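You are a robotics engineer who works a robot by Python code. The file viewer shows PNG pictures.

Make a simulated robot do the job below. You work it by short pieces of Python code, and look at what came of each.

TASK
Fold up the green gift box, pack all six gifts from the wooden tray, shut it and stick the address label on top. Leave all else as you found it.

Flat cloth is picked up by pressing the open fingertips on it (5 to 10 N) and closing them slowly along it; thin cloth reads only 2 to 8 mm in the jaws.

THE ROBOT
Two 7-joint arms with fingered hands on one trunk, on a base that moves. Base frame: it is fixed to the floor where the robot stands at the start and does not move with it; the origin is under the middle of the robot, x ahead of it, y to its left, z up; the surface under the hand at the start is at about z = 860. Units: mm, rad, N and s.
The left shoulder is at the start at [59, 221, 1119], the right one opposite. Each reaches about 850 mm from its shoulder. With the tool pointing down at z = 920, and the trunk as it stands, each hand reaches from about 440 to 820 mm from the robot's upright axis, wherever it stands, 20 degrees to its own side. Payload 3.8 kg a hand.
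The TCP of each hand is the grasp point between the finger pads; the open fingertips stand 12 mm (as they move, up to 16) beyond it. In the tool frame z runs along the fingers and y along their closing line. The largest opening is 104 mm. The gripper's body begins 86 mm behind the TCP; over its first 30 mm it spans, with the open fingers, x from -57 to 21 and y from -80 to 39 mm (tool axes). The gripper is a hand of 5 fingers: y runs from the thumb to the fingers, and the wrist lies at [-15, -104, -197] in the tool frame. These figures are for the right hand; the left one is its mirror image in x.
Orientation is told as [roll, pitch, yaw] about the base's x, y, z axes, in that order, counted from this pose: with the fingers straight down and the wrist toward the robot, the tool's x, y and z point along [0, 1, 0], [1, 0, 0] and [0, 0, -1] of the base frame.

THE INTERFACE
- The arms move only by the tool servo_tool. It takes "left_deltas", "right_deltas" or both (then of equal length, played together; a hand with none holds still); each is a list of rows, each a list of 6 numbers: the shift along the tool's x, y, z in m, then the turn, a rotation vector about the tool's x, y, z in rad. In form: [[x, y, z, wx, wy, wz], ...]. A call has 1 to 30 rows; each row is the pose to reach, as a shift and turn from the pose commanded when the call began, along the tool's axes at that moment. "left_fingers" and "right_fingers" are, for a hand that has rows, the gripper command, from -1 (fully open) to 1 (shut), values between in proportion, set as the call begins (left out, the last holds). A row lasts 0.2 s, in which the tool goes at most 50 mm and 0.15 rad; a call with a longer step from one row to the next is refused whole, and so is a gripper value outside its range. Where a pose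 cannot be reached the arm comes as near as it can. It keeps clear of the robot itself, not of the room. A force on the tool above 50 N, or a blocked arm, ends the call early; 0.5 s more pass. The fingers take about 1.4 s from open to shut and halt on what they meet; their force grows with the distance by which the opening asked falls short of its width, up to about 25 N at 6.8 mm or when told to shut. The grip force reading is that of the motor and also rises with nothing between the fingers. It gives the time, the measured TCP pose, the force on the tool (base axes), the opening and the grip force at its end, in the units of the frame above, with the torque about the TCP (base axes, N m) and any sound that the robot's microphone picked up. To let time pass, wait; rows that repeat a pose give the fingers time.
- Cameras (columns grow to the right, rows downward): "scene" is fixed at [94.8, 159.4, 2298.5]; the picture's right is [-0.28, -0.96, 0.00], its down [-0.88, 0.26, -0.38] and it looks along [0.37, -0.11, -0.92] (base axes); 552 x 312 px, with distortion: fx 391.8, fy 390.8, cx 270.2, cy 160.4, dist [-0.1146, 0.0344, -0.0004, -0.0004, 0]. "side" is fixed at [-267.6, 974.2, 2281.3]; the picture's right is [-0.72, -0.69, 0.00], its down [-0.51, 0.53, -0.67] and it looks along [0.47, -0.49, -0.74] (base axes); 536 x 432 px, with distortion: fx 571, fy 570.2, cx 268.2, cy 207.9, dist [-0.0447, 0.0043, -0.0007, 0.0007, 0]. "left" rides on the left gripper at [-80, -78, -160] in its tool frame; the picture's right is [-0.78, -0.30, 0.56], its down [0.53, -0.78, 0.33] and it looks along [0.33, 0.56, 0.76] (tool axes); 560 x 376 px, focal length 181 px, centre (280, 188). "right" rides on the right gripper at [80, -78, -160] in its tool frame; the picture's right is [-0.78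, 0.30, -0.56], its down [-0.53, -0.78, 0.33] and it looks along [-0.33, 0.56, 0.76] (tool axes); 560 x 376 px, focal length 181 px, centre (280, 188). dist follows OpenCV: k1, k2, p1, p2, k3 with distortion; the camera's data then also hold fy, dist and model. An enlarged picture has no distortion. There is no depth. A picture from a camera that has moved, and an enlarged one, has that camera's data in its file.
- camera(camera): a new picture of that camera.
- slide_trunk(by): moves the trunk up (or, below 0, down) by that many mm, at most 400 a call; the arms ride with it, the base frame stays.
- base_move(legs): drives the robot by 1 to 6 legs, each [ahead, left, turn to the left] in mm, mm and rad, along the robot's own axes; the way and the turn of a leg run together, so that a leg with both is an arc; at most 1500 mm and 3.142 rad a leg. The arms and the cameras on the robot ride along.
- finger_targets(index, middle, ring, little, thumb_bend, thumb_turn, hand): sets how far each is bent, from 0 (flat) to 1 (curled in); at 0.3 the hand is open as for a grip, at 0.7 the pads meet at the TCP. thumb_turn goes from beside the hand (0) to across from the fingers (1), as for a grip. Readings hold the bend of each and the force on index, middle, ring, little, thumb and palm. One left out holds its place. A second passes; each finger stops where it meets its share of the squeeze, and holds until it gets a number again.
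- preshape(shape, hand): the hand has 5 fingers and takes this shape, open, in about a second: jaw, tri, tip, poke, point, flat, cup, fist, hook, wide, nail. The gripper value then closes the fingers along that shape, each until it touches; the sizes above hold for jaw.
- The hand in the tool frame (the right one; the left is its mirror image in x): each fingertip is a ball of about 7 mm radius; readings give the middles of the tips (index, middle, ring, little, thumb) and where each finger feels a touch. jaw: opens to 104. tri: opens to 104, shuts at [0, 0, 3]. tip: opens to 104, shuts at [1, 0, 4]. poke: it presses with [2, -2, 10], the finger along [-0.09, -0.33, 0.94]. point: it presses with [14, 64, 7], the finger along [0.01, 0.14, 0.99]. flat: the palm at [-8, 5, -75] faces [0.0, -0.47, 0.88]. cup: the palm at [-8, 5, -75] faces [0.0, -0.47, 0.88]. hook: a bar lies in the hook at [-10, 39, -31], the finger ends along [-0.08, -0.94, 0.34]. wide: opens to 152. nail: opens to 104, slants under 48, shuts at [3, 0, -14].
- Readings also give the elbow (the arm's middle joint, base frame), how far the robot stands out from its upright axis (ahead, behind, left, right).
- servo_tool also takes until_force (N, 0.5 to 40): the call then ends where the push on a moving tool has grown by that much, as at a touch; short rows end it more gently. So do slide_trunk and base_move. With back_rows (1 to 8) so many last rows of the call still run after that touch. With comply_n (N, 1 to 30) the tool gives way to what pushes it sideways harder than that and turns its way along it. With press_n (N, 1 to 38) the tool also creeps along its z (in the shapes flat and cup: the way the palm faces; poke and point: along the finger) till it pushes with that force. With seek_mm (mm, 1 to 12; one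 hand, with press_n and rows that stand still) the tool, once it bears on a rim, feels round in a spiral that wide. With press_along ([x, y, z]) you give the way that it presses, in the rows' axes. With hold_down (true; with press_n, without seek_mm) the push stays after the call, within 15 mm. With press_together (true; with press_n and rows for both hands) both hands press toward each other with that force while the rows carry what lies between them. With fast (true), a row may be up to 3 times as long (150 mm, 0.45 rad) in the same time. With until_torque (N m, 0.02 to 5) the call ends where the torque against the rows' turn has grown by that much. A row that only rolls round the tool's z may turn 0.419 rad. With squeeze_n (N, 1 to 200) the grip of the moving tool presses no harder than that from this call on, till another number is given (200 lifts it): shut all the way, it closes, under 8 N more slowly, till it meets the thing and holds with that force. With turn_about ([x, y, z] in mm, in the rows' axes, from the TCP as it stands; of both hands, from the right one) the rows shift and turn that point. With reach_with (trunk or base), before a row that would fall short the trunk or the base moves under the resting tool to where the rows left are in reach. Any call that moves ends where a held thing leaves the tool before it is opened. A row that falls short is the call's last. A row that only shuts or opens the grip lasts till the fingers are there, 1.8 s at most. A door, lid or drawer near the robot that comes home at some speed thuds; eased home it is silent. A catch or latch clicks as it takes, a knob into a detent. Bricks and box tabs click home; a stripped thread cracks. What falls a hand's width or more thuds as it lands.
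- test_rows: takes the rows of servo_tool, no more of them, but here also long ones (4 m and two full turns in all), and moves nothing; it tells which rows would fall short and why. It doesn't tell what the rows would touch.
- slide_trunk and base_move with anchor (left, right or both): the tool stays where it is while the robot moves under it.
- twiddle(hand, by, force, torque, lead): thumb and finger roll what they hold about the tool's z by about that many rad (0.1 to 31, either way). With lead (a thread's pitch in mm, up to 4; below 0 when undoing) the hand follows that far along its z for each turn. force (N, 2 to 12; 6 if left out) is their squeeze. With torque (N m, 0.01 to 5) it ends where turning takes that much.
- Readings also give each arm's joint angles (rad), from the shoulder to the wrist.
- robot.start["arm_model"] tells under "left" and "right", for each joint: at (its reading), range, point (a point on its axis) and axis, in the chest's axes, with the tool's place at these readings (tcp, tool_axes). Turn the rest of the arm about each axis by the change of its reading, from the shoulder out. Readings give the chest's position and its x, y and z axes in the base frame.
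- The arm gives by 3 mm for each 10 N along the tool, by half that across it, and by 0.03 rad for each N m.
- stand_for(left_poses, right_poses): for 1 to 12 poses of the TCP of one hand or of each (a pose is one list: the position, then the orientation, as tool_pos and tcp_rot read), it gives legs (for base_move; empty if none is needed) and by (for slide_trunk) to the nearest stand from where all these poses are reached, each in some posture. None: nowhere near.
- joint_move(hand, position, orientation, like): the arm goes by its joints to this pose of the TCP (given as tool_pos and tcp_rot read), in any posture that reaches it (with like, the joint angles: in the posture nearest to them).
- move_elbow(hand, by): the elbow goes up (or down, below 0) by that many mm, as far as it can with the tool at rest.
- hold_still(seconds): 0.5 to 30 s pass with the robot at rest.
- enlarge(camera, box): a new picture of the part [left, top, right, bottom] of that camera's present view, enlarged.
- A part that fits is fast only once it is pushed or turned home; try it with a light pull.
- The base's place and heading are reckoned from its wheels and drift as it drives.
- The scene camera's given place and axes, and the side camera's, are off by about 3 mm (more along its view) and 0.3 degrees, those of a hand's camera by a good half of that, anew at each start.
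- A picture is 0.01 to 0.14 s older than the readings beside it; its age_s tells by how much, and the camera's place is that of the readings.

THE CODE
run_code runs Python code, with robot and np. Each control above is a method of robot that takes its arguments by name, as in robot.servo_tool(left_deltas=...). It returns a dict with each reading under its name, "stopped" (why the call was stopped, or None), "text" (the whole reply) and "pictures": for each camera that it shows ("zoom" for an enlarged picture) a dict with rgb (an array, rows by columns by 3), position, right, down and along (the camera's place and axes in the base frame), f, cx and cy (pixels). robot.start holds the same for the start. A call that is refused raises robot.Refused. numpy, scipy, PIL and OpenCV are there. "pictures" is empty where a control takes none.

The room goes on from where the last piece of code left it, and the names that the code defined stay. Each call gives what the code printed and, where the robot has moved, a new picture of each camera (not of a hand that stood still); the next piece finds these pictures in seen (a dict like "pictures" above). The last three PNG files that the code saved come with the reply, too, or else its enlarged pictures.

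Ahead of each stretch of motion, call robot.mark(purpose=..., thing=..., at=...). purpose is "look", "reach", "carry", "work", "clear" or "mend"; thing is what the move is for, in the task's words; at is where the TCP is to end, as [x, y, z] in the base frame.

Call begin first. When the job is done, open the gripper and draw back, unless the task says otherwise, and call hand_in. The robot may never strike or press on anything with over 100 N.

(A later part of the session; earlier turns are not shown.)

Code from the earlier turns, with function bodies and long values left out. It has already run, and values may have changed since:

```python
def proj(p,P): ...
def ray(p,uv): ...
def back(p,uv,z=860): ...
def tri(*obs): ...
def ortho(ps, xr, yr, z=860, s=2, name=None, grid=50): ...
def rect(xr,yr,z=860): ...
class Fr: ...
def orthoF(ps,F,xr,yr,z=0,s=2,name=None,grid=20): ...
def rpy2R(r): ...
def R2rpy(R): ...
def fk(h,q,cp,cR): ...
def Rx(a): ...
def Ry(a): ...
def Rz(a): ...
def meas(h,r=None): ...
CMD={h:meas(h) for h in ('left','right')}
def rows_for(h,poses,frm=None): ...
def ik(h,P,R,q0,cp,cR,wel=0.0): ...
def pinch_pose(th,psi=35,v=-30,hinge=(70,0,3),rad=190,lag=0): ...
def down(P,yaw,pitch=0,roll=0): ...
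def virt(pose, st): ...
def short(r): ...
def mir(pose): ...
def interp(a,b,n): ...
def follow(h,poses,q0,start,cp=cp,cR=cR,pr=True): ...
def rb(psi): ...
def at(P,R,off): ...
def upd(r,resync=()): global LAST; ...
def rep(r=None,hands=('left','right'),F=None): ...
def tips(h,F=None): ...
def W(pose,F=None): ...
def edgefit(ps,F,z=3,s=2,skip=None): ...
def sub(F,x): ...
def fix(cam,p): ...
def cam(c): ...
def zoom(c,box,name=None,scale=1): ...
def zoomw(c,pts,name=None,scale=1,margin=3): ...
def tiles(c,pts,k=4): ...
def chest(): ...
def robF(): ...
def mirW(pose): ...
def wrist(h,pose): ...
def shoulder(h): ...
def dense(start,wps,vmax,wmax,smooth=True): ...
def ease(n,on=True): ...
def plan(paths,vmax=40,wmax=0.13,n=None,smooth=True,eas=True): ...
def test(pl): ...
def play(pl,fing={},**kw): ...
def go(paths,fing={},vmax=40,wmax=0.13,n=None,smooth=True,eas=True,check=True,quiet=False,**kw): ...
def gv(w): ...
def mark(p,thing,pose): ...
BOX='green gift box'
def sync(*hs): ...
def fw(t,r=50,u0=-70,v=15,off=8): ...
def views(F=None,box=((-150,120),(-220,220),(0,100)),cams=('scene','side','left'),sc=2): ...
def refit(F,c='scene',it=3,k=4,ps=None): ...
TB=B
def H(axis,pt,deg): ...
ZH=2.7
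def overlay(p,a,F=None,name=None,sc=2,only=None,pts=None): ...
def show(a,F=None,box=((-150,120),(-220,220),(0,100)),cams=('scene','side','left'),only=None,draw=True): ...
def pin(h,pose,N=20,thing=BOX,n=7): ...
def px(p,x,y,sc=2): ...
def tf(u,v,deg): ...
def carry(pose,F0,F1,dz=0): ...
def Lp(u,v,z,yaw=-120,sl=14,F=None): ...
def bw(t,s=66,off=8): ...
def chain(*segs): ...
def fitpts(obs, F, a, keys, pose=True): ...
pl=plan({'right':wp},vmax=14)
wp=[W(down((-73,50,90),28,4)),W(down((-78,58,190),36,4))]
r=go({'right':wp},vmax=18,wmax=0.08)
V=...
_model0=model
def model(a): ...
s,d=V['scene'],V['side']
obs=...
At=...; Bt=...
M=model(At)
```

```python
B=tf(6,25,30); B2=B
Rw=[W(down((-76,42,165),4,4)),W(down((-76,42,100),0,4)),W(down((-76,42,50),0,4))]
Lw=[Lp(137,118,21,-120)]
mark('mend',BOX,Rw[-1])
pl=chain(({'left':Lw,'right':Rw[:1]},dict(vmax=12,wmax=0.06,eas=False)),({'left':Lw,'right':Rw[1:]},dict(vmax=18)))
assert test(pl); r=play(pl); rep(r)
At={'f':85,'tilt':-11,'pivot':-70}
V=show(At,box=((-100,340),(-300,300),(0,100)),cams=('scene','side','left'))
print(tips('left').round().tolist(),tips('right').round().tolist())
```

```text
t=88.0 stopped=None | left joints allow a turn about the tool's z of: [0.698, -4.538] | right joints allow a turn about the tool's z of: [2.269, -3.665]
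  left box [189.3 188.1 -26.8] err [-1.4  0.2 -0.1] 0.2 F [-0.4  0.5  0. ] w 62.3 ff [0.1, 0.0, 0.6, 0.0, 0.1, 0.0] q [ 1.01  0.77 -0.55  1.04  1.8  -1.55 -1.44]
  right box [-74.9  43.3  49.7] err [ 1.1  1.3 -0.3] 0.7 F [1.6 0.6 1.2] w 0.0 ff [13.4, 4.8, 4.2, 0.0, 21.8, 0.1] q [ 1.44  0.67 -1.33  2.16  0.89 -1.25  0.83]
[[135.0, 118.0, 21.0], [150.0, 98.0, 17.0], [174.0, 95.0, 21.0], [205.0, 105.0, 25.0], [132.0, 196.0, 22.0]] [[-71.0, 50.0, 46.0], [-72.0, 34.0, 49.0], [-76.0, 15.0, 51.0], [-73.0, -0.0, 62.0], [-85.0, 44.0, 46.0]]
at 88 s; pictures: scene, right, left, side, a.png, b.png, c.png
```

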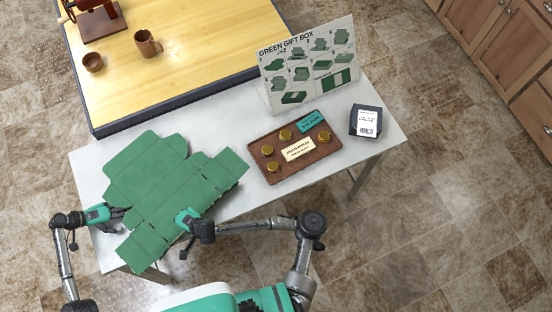

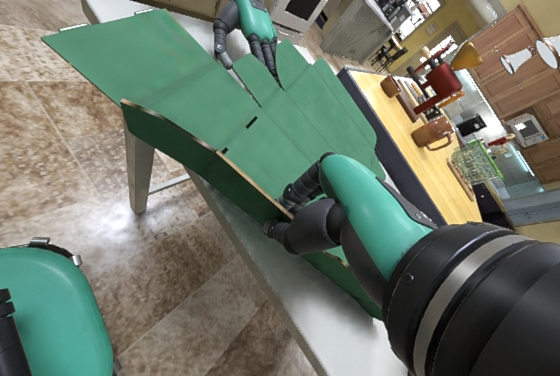

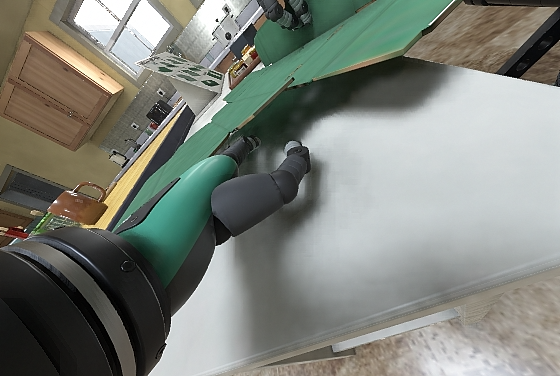

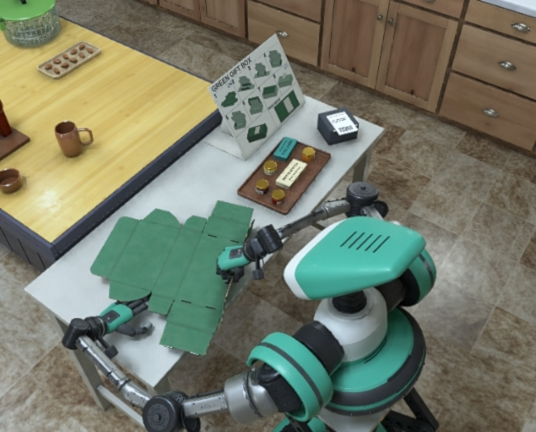

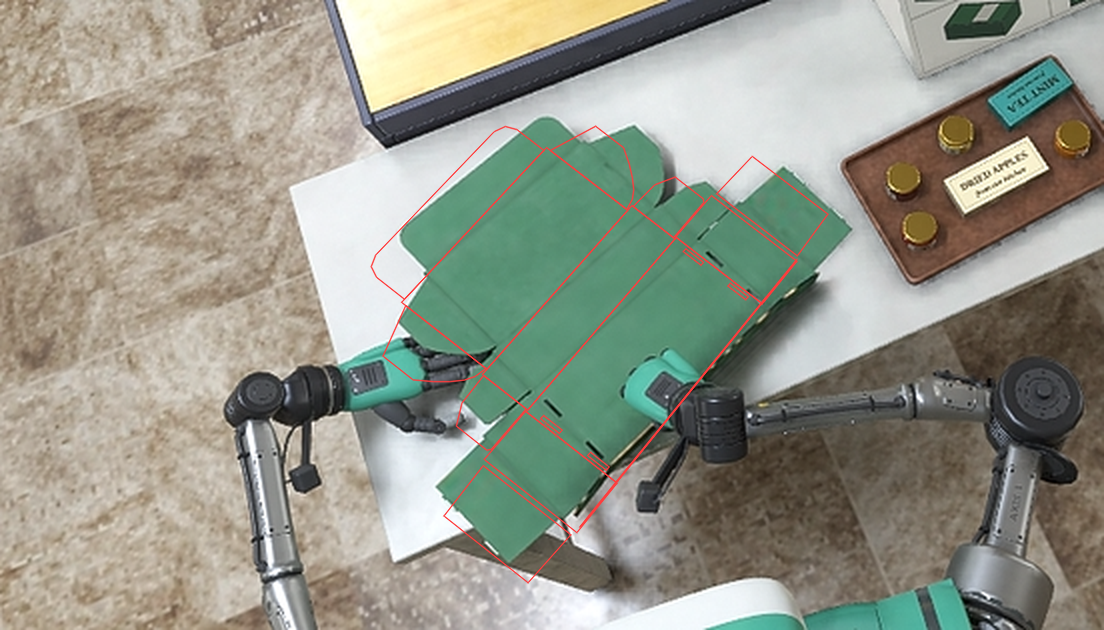

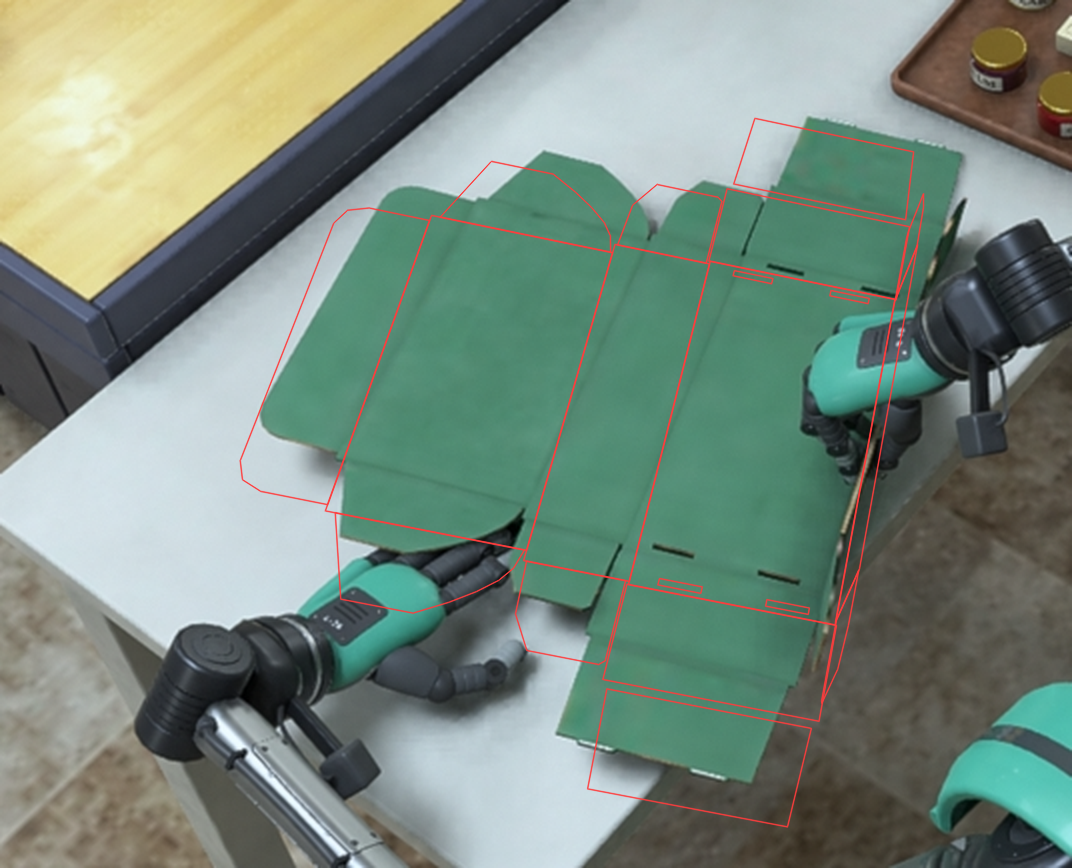

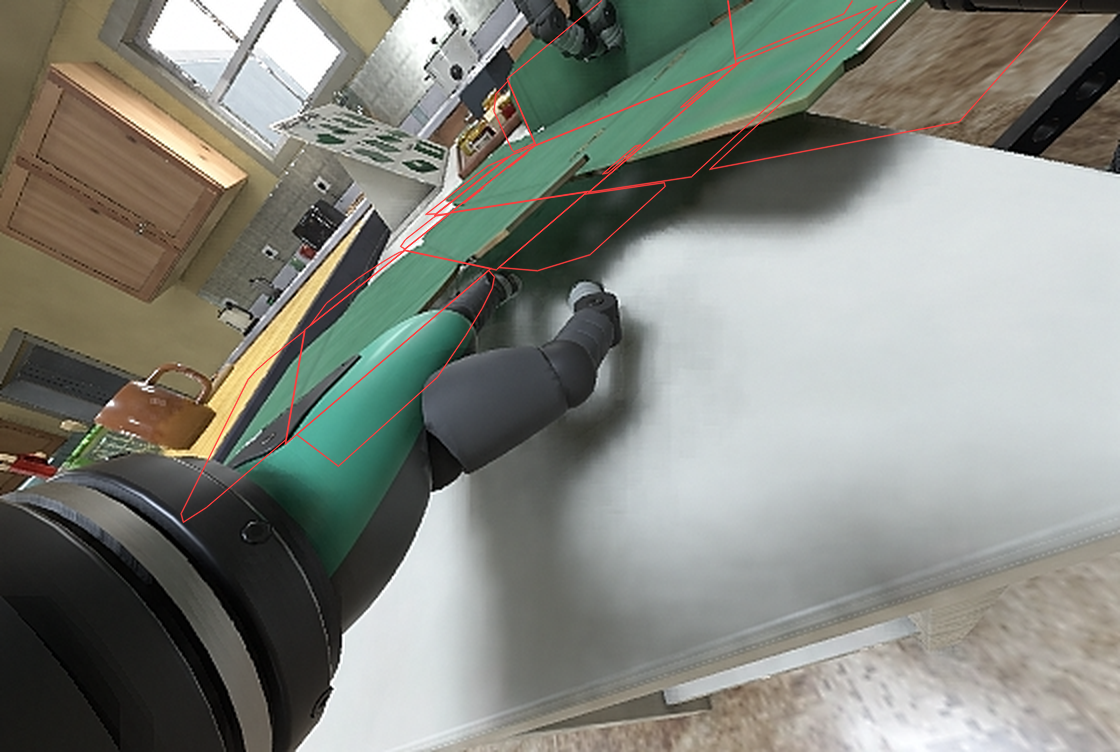

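```python
s,d=V['scene'],V['side']
obs=[(s,436,487,'iL',2),(s,510,564,'iL',1),(s,782,167,'iR',2),(s,851,229,'iR',1),(s,398,322,'flL',6),(s,636,126,'flR',6),(s,706,182,'ebR',3),
     (d,556,734,'iL',2),(d,752,782,'iL',1),(d,341,537,'flL',6),(d,544,152,'flR',6),(d,806,118,'iR',2),(d,964,153,'iR',1),(d,704,181,'ebR',3),(d,337,456,'lid',2),(d,513,596,'ebL',3)]
Bt,At=fitpts(obs,tf(5,10,23),{'f':85,'tilt':-8,'pivot':-70,'lift':5,'b':0,'roll':3},['tilt','lift','roll','b','lid','flL'])
for c,n in (('scene','a.png'),('left','b.png')): overlay(V[c],At,Bt,n)
print(tips('left',Bt).round().tolist(),tips('right',Bt).round().tolist()); M=model(At); print(M['base'].round().tolist(),M['b'].round().tolist(),M['flL'].round().tolist())
B=Bt;B2=B
for p in (Lp(136,120,21,-118),Lp(136,120,21,-114)): print(np.linalg.norm(wrist('left',p)-shoulder('left')))
```

```text
centre [3.  9.9 0. ] yaw 24.1 {'f': 85.0, 'tilt': -5.0, 'pivot': -70.0, 'lift': 20.7, 'b': -5.4, 'roll': 4.1, 'lid': 9.0, 'flL': 6.7} res [1.1 1.3 2.3 2.5 0.5 2.2 0.7 0.5 0.7 0.5 0.9 1.5 0.6 0.9 2.9 5.8]
[[131.0, 144.0, 21.0], [148.0, 125.0, 17.0], [172.0, 125.0, 21.0], [202.0, 138.0, 25.0], [120.0, 222.0, 22.0]] [[-67.0, 55.0, 46.0], [-66.0, 39.0, 49.0], [-68.0, 20.0, 51.0], [-64.0, 5.0, 62.0], [-80.0, 48.0, 46.0]]
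[[-70.0, -140.0, 13.0], [-70.0, 140.0, 34.0], [69.0, 139.0, 46.0], [69.0, -141.0, 26.0]] [[69.0, -139.0, 26.0], [140.0, -138.0, 25.0], [140.0, 137.0, 45.0], [69.0, 137.0, 46.0]] [[142.0, 129.0, 45.0], [145.0, 143.0, 48.0], [152.0, 154.0, 51.0], [164.0, 165.0, 55.0], [178.0, 177.0, 60.0], [198.0, 189.0, 65.0], [244.0, 188.0, 72.0], [267.0, 127.0, 64.0]]
590.7181406642443
575.7021716283257
at 88 s; pictures: a.png, b.png
```

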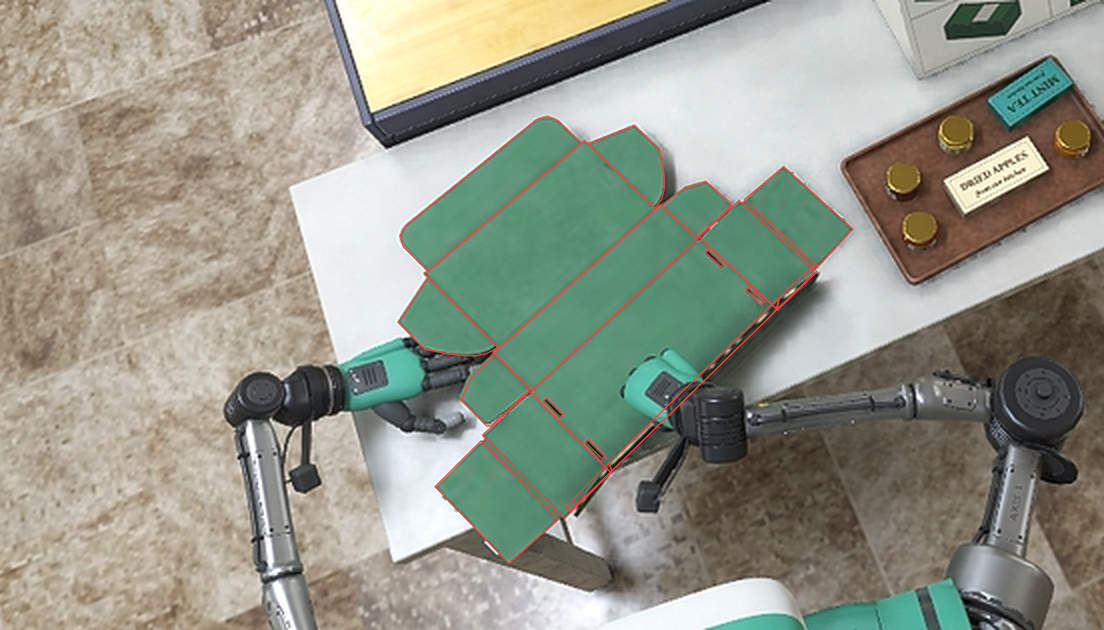

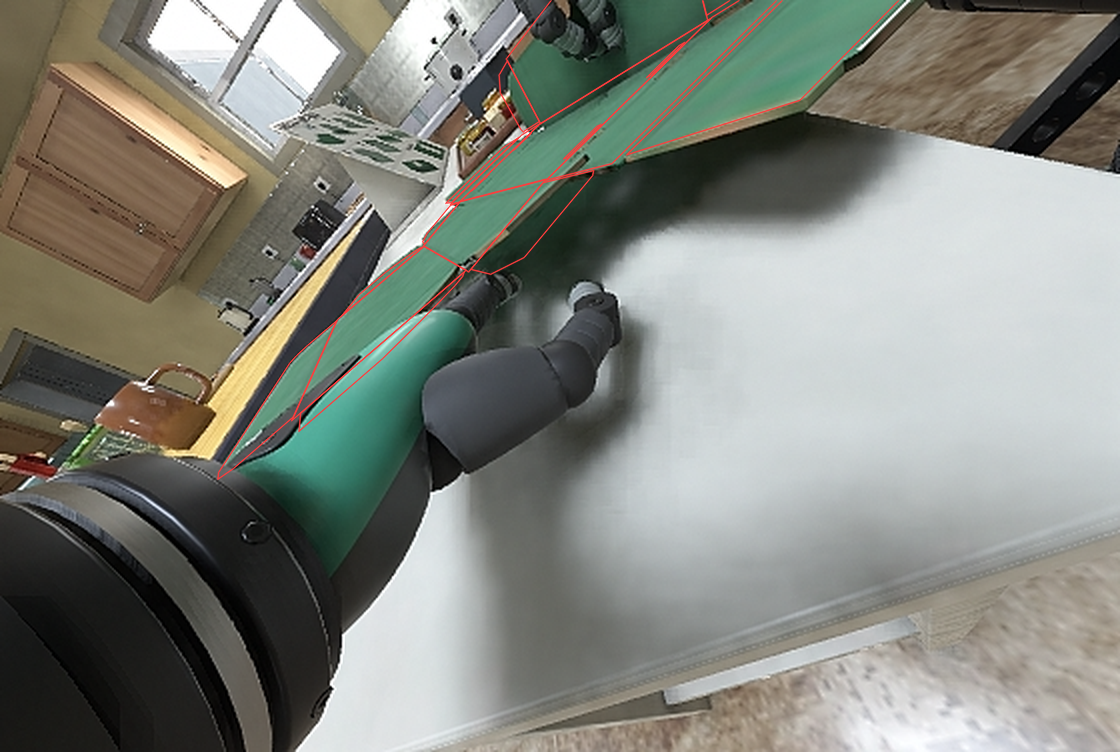

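```python
P,R=CMD['right']
Rw=[(P+[0,0,-8],Rz(6)@R),(P+[0,0,-21],Rz(6)@R)]
Lw=[Lp(137,116,20,-117)]
mark('mend','back wall of the green gift box',Lw[-1])
r=go({'left':Lw,'right':Rw},vmax=6,wmax=0.03)
At={'f':85,'tilt':-12,'pivot':-70}
V=show(At,box=((-100,340),(-300,300),(0,100)),cams=('scene','side','left'))
print(tips('left').round().tolist(),tips('right').round().tolist())
```

```text
t=90.1 stopped=None | left joints allow a turn about the tool's z of: [0.349, -4.189] | right joints allow a turn about the tool's z of: [2.269, -3.491]
  left box [185.1 187.9 -26.4] err [-1.9 -0.6  1.3] 0.4 F [ 0.4 -0.1 -0.6] w 62.7 ff [0.1, 0.5, 0.0, 0.0, 0.0, 0.1] q [ 1.12  0.66 -0.6   0.87  1.75 -1.59 -1.51]
  right box [-71.1  47.9  31.9] err [-0.1  1.4  2.9] 0.8 F [-0.3 -0.4  4.9] w 0.0 ff [16.7, 3.9, 0.0, 0.0, 19.9, 0.0] q [ 1.4   0.69 -1.34  2.13  0.92 -1.15  0.7 ]
[[135.0, 116.0, 22.0], [151.0, 96.0, 18.0], [175.0, 94.0, 22.0], [205.0, 106.0, 26.0], [127.0, 193.0, 22.0]] [[-67.0, 55.0, 27.0], [-68.0, 38.0, 31.0], [-69.0, 20.0, 33.0], [-61.0, 6.0, 43.0], [-81.0, 48.0, 28.0]]
at 90 s; pictures: scene, right, left, side, a.png, b.png, c.png
```

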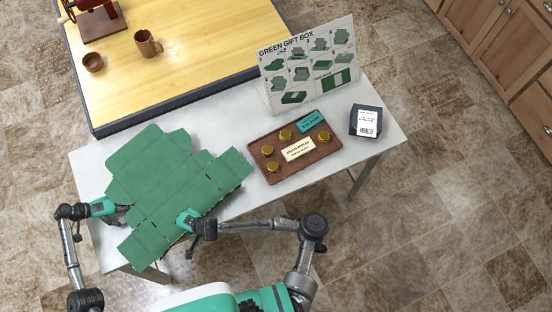

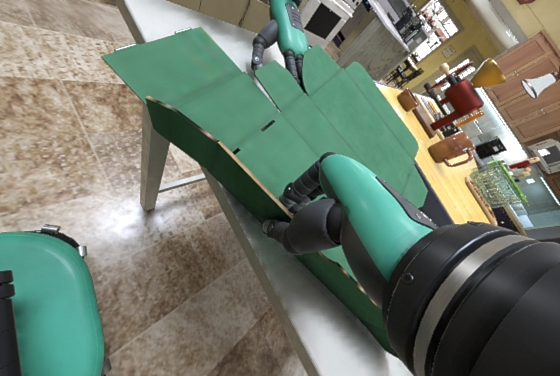

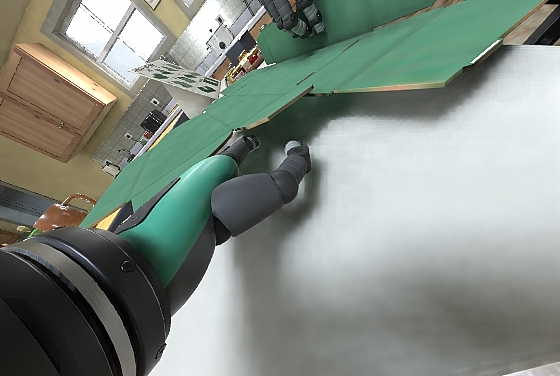

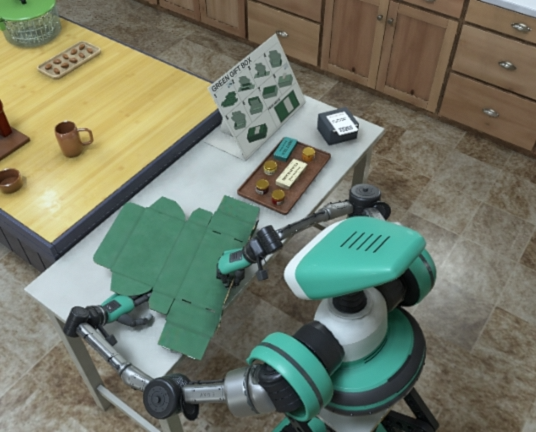

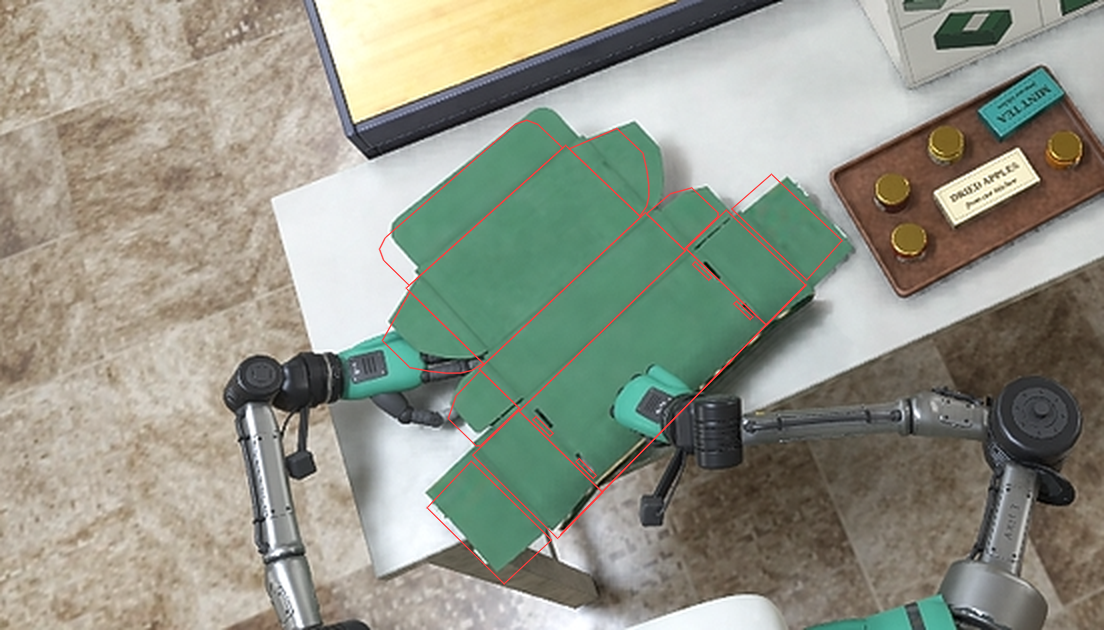

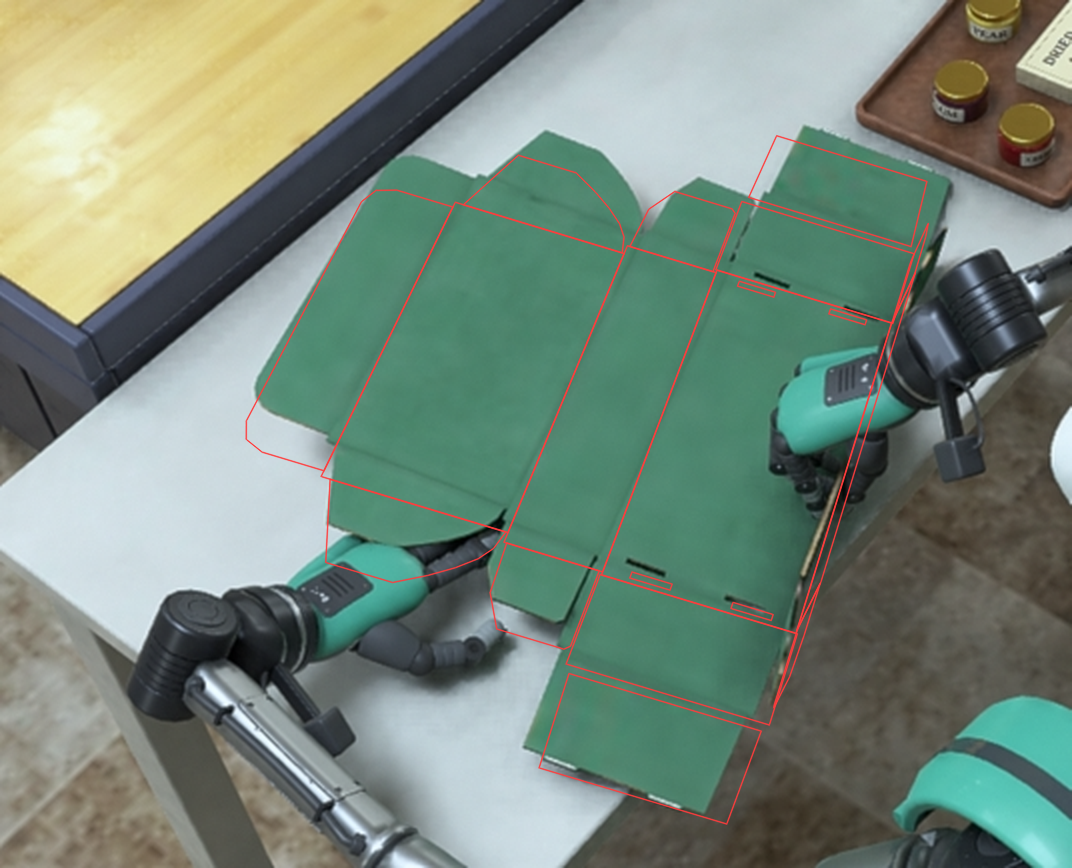

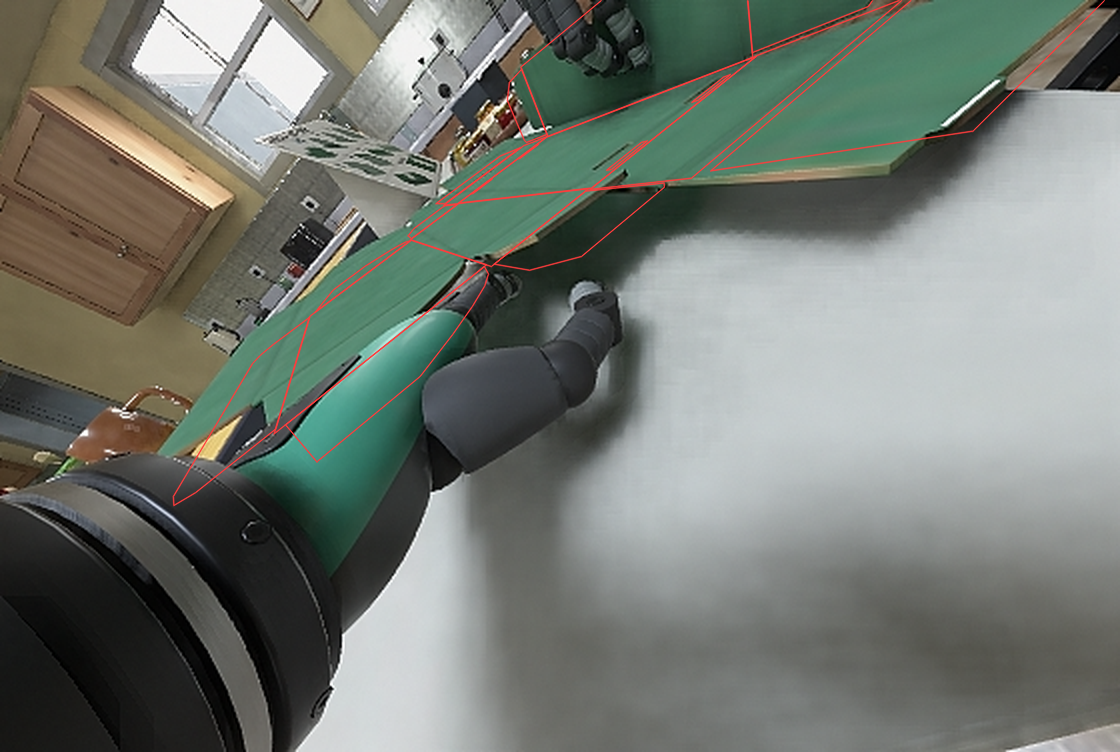

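```python
s,d=V['scene'],V['side']
obs=[(s,426,493,'iL',2),(s,497,572,'iL',1),(s,788,177,'iR',2),(s,853,247,'iR',1),(s,389,322,'flL',6),(s,635,122,'flR',6),(s,706,187,'ebR',3),
     (d,524,747,'iL',2),(d,705,812,'iL',1),(d,330,524,'flL',6),(d,546,131,'flR',6),(d,803,126,'iR',2),(d,951,178,'iR',1),(d,698,178,'ebR',3),(d,328,437,'lid',2),(V['left'],890,172,'iL',2)]
Bt,At=fitpts(obs,B,{'f':85,'tilt':-10,'pivot':-70,'lift':0,'b':0,'roll':0},['tilt','roll','b','lid','flL'])
B=Bt;B2=B
print(tips('left').round().tolist(),tips('right').round().tolist())
Lw=[Lp(137,117,21,-116)]
print(np.linalg.norm(wrist('left',Lw[0])-shoulder('left')))
mark('reach','back wall of the green gift box',Lw[-1])
r=go({'left':Lw},vmax=7,wmax=0.03)
V=show(At,box=((-100,340),(-300,300),(0,100)),cams=('scene','left'))
print(tips('left').round().tolist())
```

```text
centre [3.8 2.8 0. ] yaw 20.7 {'f': 85.0, 'tilt': -13.9, 'pivot': -70.0, 'lift': 0.0, 'b': -4.5, 'roll': -0.3, 'lid': 8.2, 'flL': 4.3} res [0.4 1.7 0.8 1.3 0.4 0.7 1.  0.2 2.5 1.9 1.3 0.4 2.6 1.  1.6 3.5]
[[130.0, 130.0, 22.0], [147.0, 112.0, 18.0], [170.0, 111.0, 22.0], [200.0, 125.0, 26.0], [118.0, 207.0, 22.0]] [[-69.0, 58.0, 27.0], [-68.0, 41.0, 31.0], [-68.0, 23.0, 33.0], [-59.0, 9.0, 43.0], [-82.0, 50.0, 28.0]]
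605.0891902054133
t=91.2 stopped=None | left joints allow a turn about the tool's z of: [0.175, -3.84]
  left box [184.  191.9 -25. ] err [-1.7  1.5  1.7] 0.8 F [ 0.4 -0.6  0.3] w 62.9 ff [0.0, 0.0, 0.1, 0.0, 0.1, 0.8] q [ 1.23  0.56 -0.63  0.68  1.71 -1.64 -1.6 ]
[[135.0, 119.0, 24.0], [151.0, 100.0, 20.0], [175.0, 98.0, 24.0], [205.0, 111.0, 28.0], [127.0, 197.0, 24.0]]
at 91 s; pictures: scene, left, side, a.png, b.png
```

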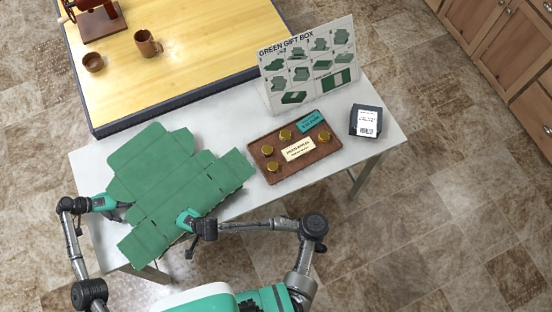

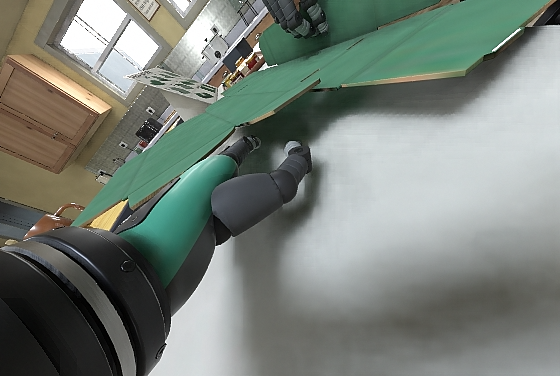

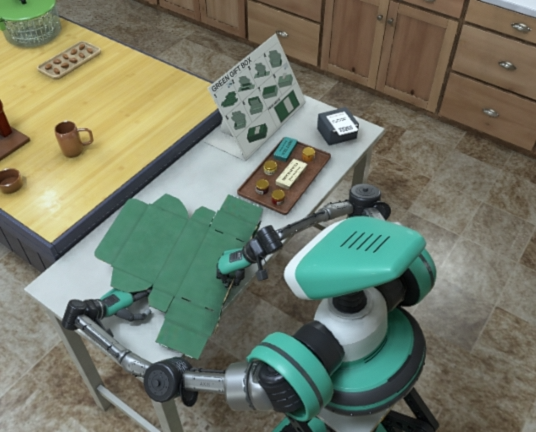

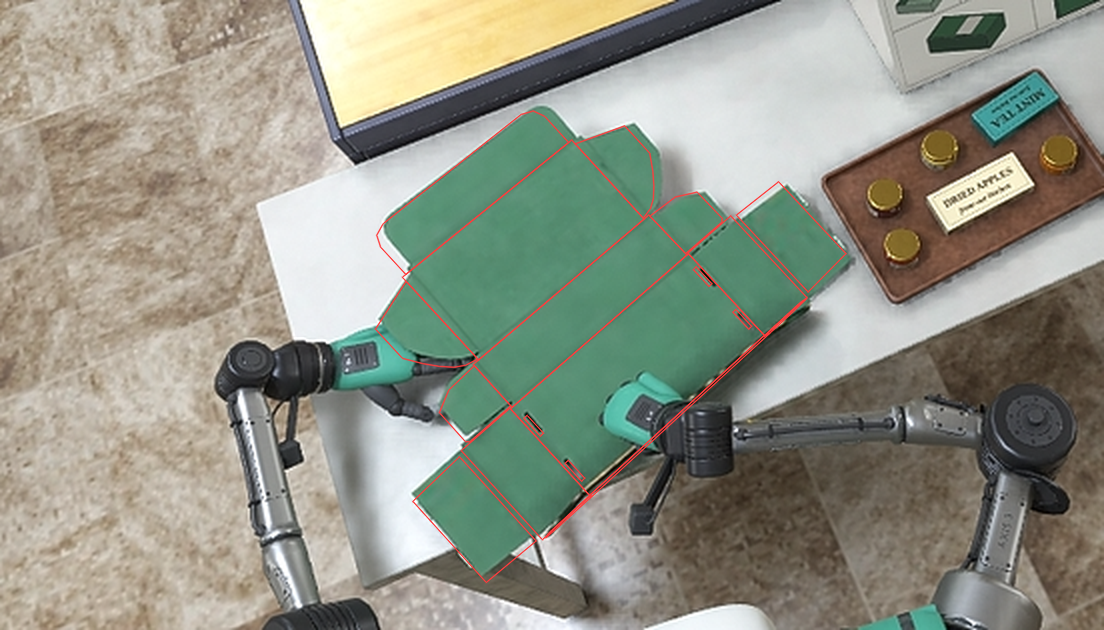

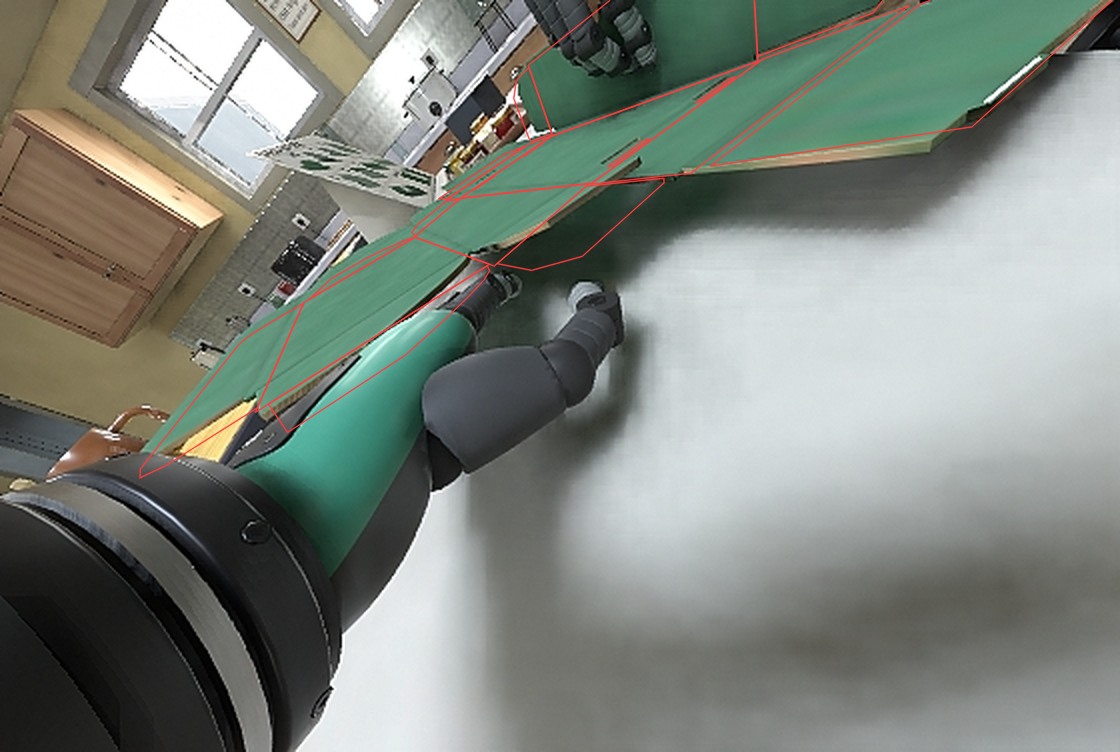

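```python
B=sub(B,(0,-2.5,-0.018)); B2=B
P,R=CMD['right']
pl=plan({'right':[(P+[0,0,12],R),W(down((-78,108,40),0)),W(down((-78,110,32),0))]},vmax=16,wmax=0.05)
pl['right']=[(P+[0,0,2],R),(P+[0,0,3],R),(P+[0,0,5],R)]+[(p+[0,0,max(0,5-(p[2]-P[2]))*(i<2)],q) for i,(p,q) in enumerate(pl['right'])]
mark('reach',BOX,pl['right'][-1])
assert test(pl)
r=play(pl,{'right':-1}); rep(r); print(tips('right').round().tolist())
V=show(At,box=((-100,340),(-300,300),(0,100)),cams=('scene','left'))
```

```text
t=94.1 stopped=None | right joints allow a turn about the tool's z of: [1.92, -3.84]
  left box [181.1 197.9 -25. ] err [-1.1  1.7  1.7] 0.8 F [-0.1 -0.2 -0.6] w 62.9 ff [0.1, 0.1, 0.1, 0.0, 0.1, 0.5] q [ 1.23  0.56 -0.63  0.67  1.71 -1.64 -1.61]
  right box [-79.1 110.6  31.9] err [-1.1  0.6 -0.1] 0.8 F [ 0.5 -0.6  0.3] w 102.3 ff [0.0, 0.2, 0.1, 0.0, 0.0, 0.0] q [ 1.43  0.42 -1.4   2.1   0.77 -1.48  1.14]
[[-22.0, 117.0, 28.0], [-20.0, 100.0, 27.0], [-20.0, 85.0, 32.0], [-22.0, 68.0, 51.0], [-139.0, 111.0, 31.0]]
at 94 s; pictures: scene, right, side, a.png, b.png
```

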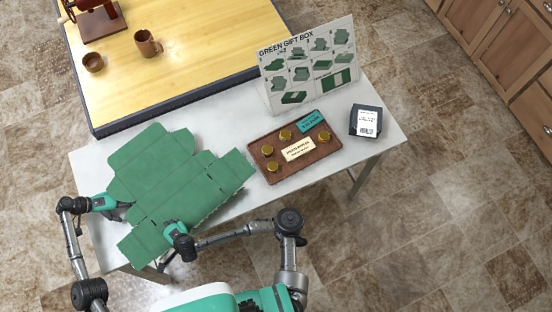

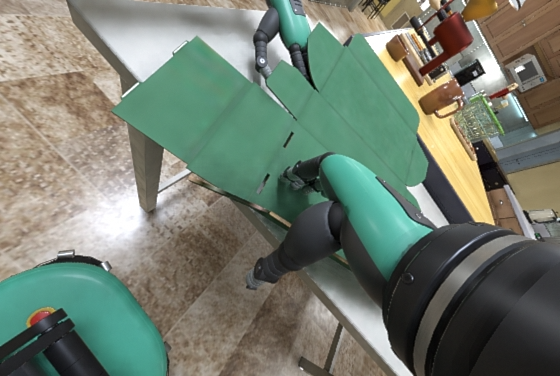

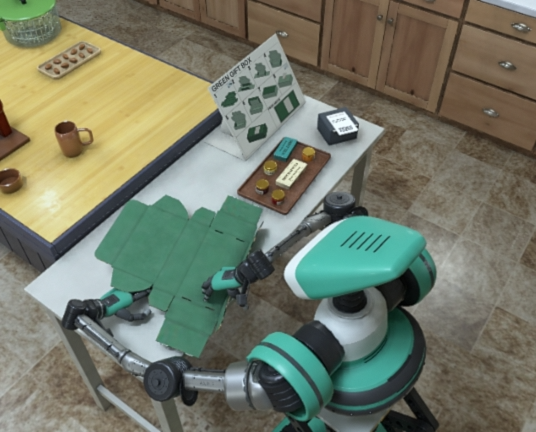

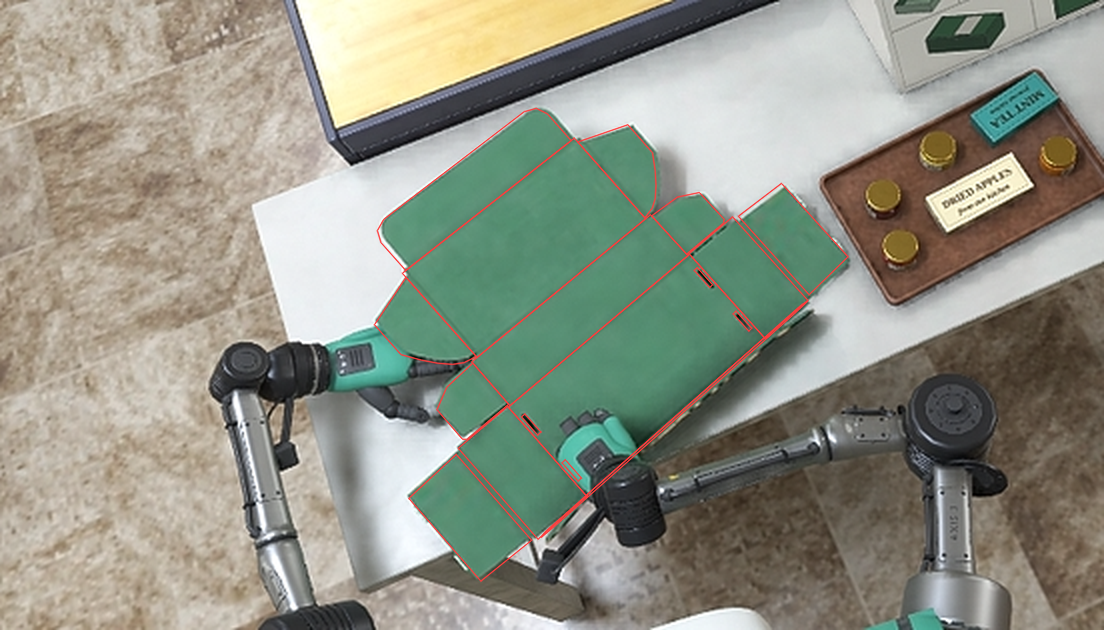

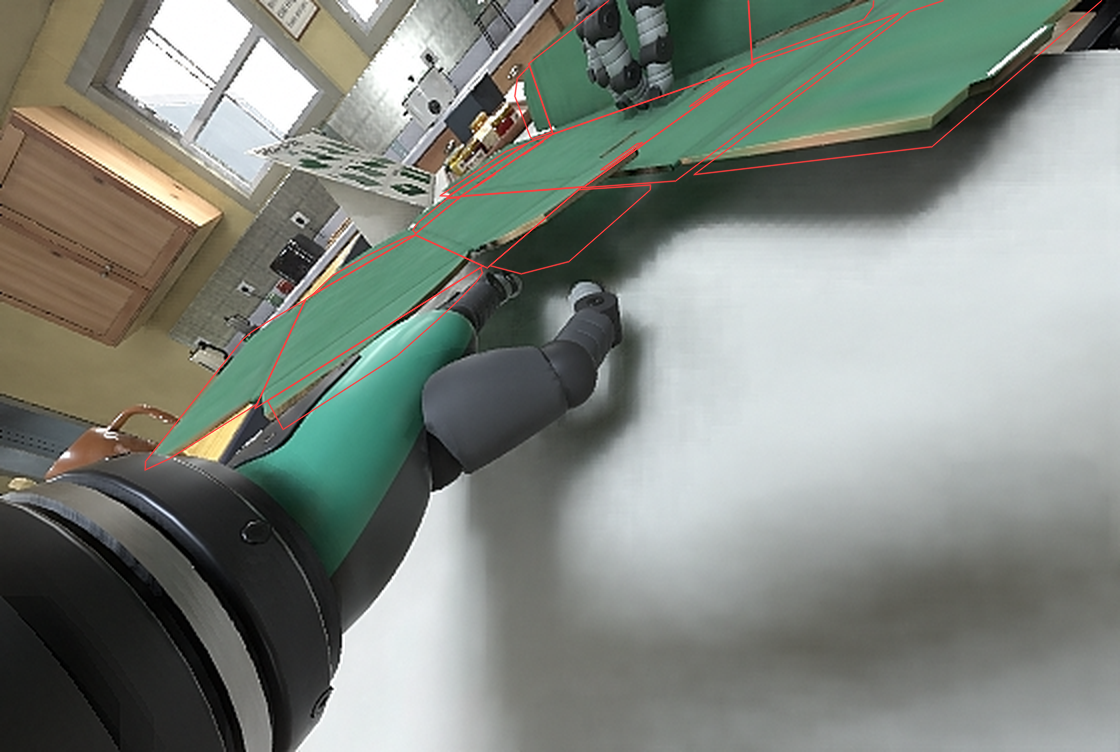

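```python
r=pin('right',W(down((-78,110,14),0)),N=20,n=6); rep(r,('left',)); print(tips('left').round().tolist())
At={'f':83,'b':30}
V=show(At,box=((-100,340),(-300,300),(0,100)),cams=('scene','side','left'))
```

```text
t=96.0 stopped=None | right joints allow a turn about the tool's z of: [1.92, -3.84]
  right box [-78.6 110.7  15.6] err [-0.2  0.   5.7] 2.1 F [-4.  -1.8 18.9] w 102.1 ff [0.0, 19.7, 0.0, 0.1, 0.0, 0.0] q [ 1.39  0.44 -1.44  2.12  0.66 -1.45  1.16]
[[-21.0, 116.5, 14.7], [-19.3, 99.6, 13.7], [-19.2, 84.5, 18.8], [-22.4, 68.2, 38.2], [-137.4, 110.5, 11.2]]
t=96.0 stopped=None | right joints allow a turn about the tool's z of: [1.92, -3.84]
  left box [180.2 196.9 -25.1] err [-2.   0.7  1.6] 0.4 F [-0.4  0.7 -0.3] w 62.1 ff [2.8, 1.7, 0.1, 0.1, 0.0, 0.5] q [ 1.23  0.56 -0.63  0.68  1.7  -1.63 -1.6 ]
[[134.0, 124.0, 20.0], [148.0, 104.0, 19.0], [172.0, 103.0, 23.0], [203.0, 115.0, 27.0], [122.0, 200.0, 23.0]]
at 96 s; pictures: scene, right, side, a.png, b.png, c.png
```

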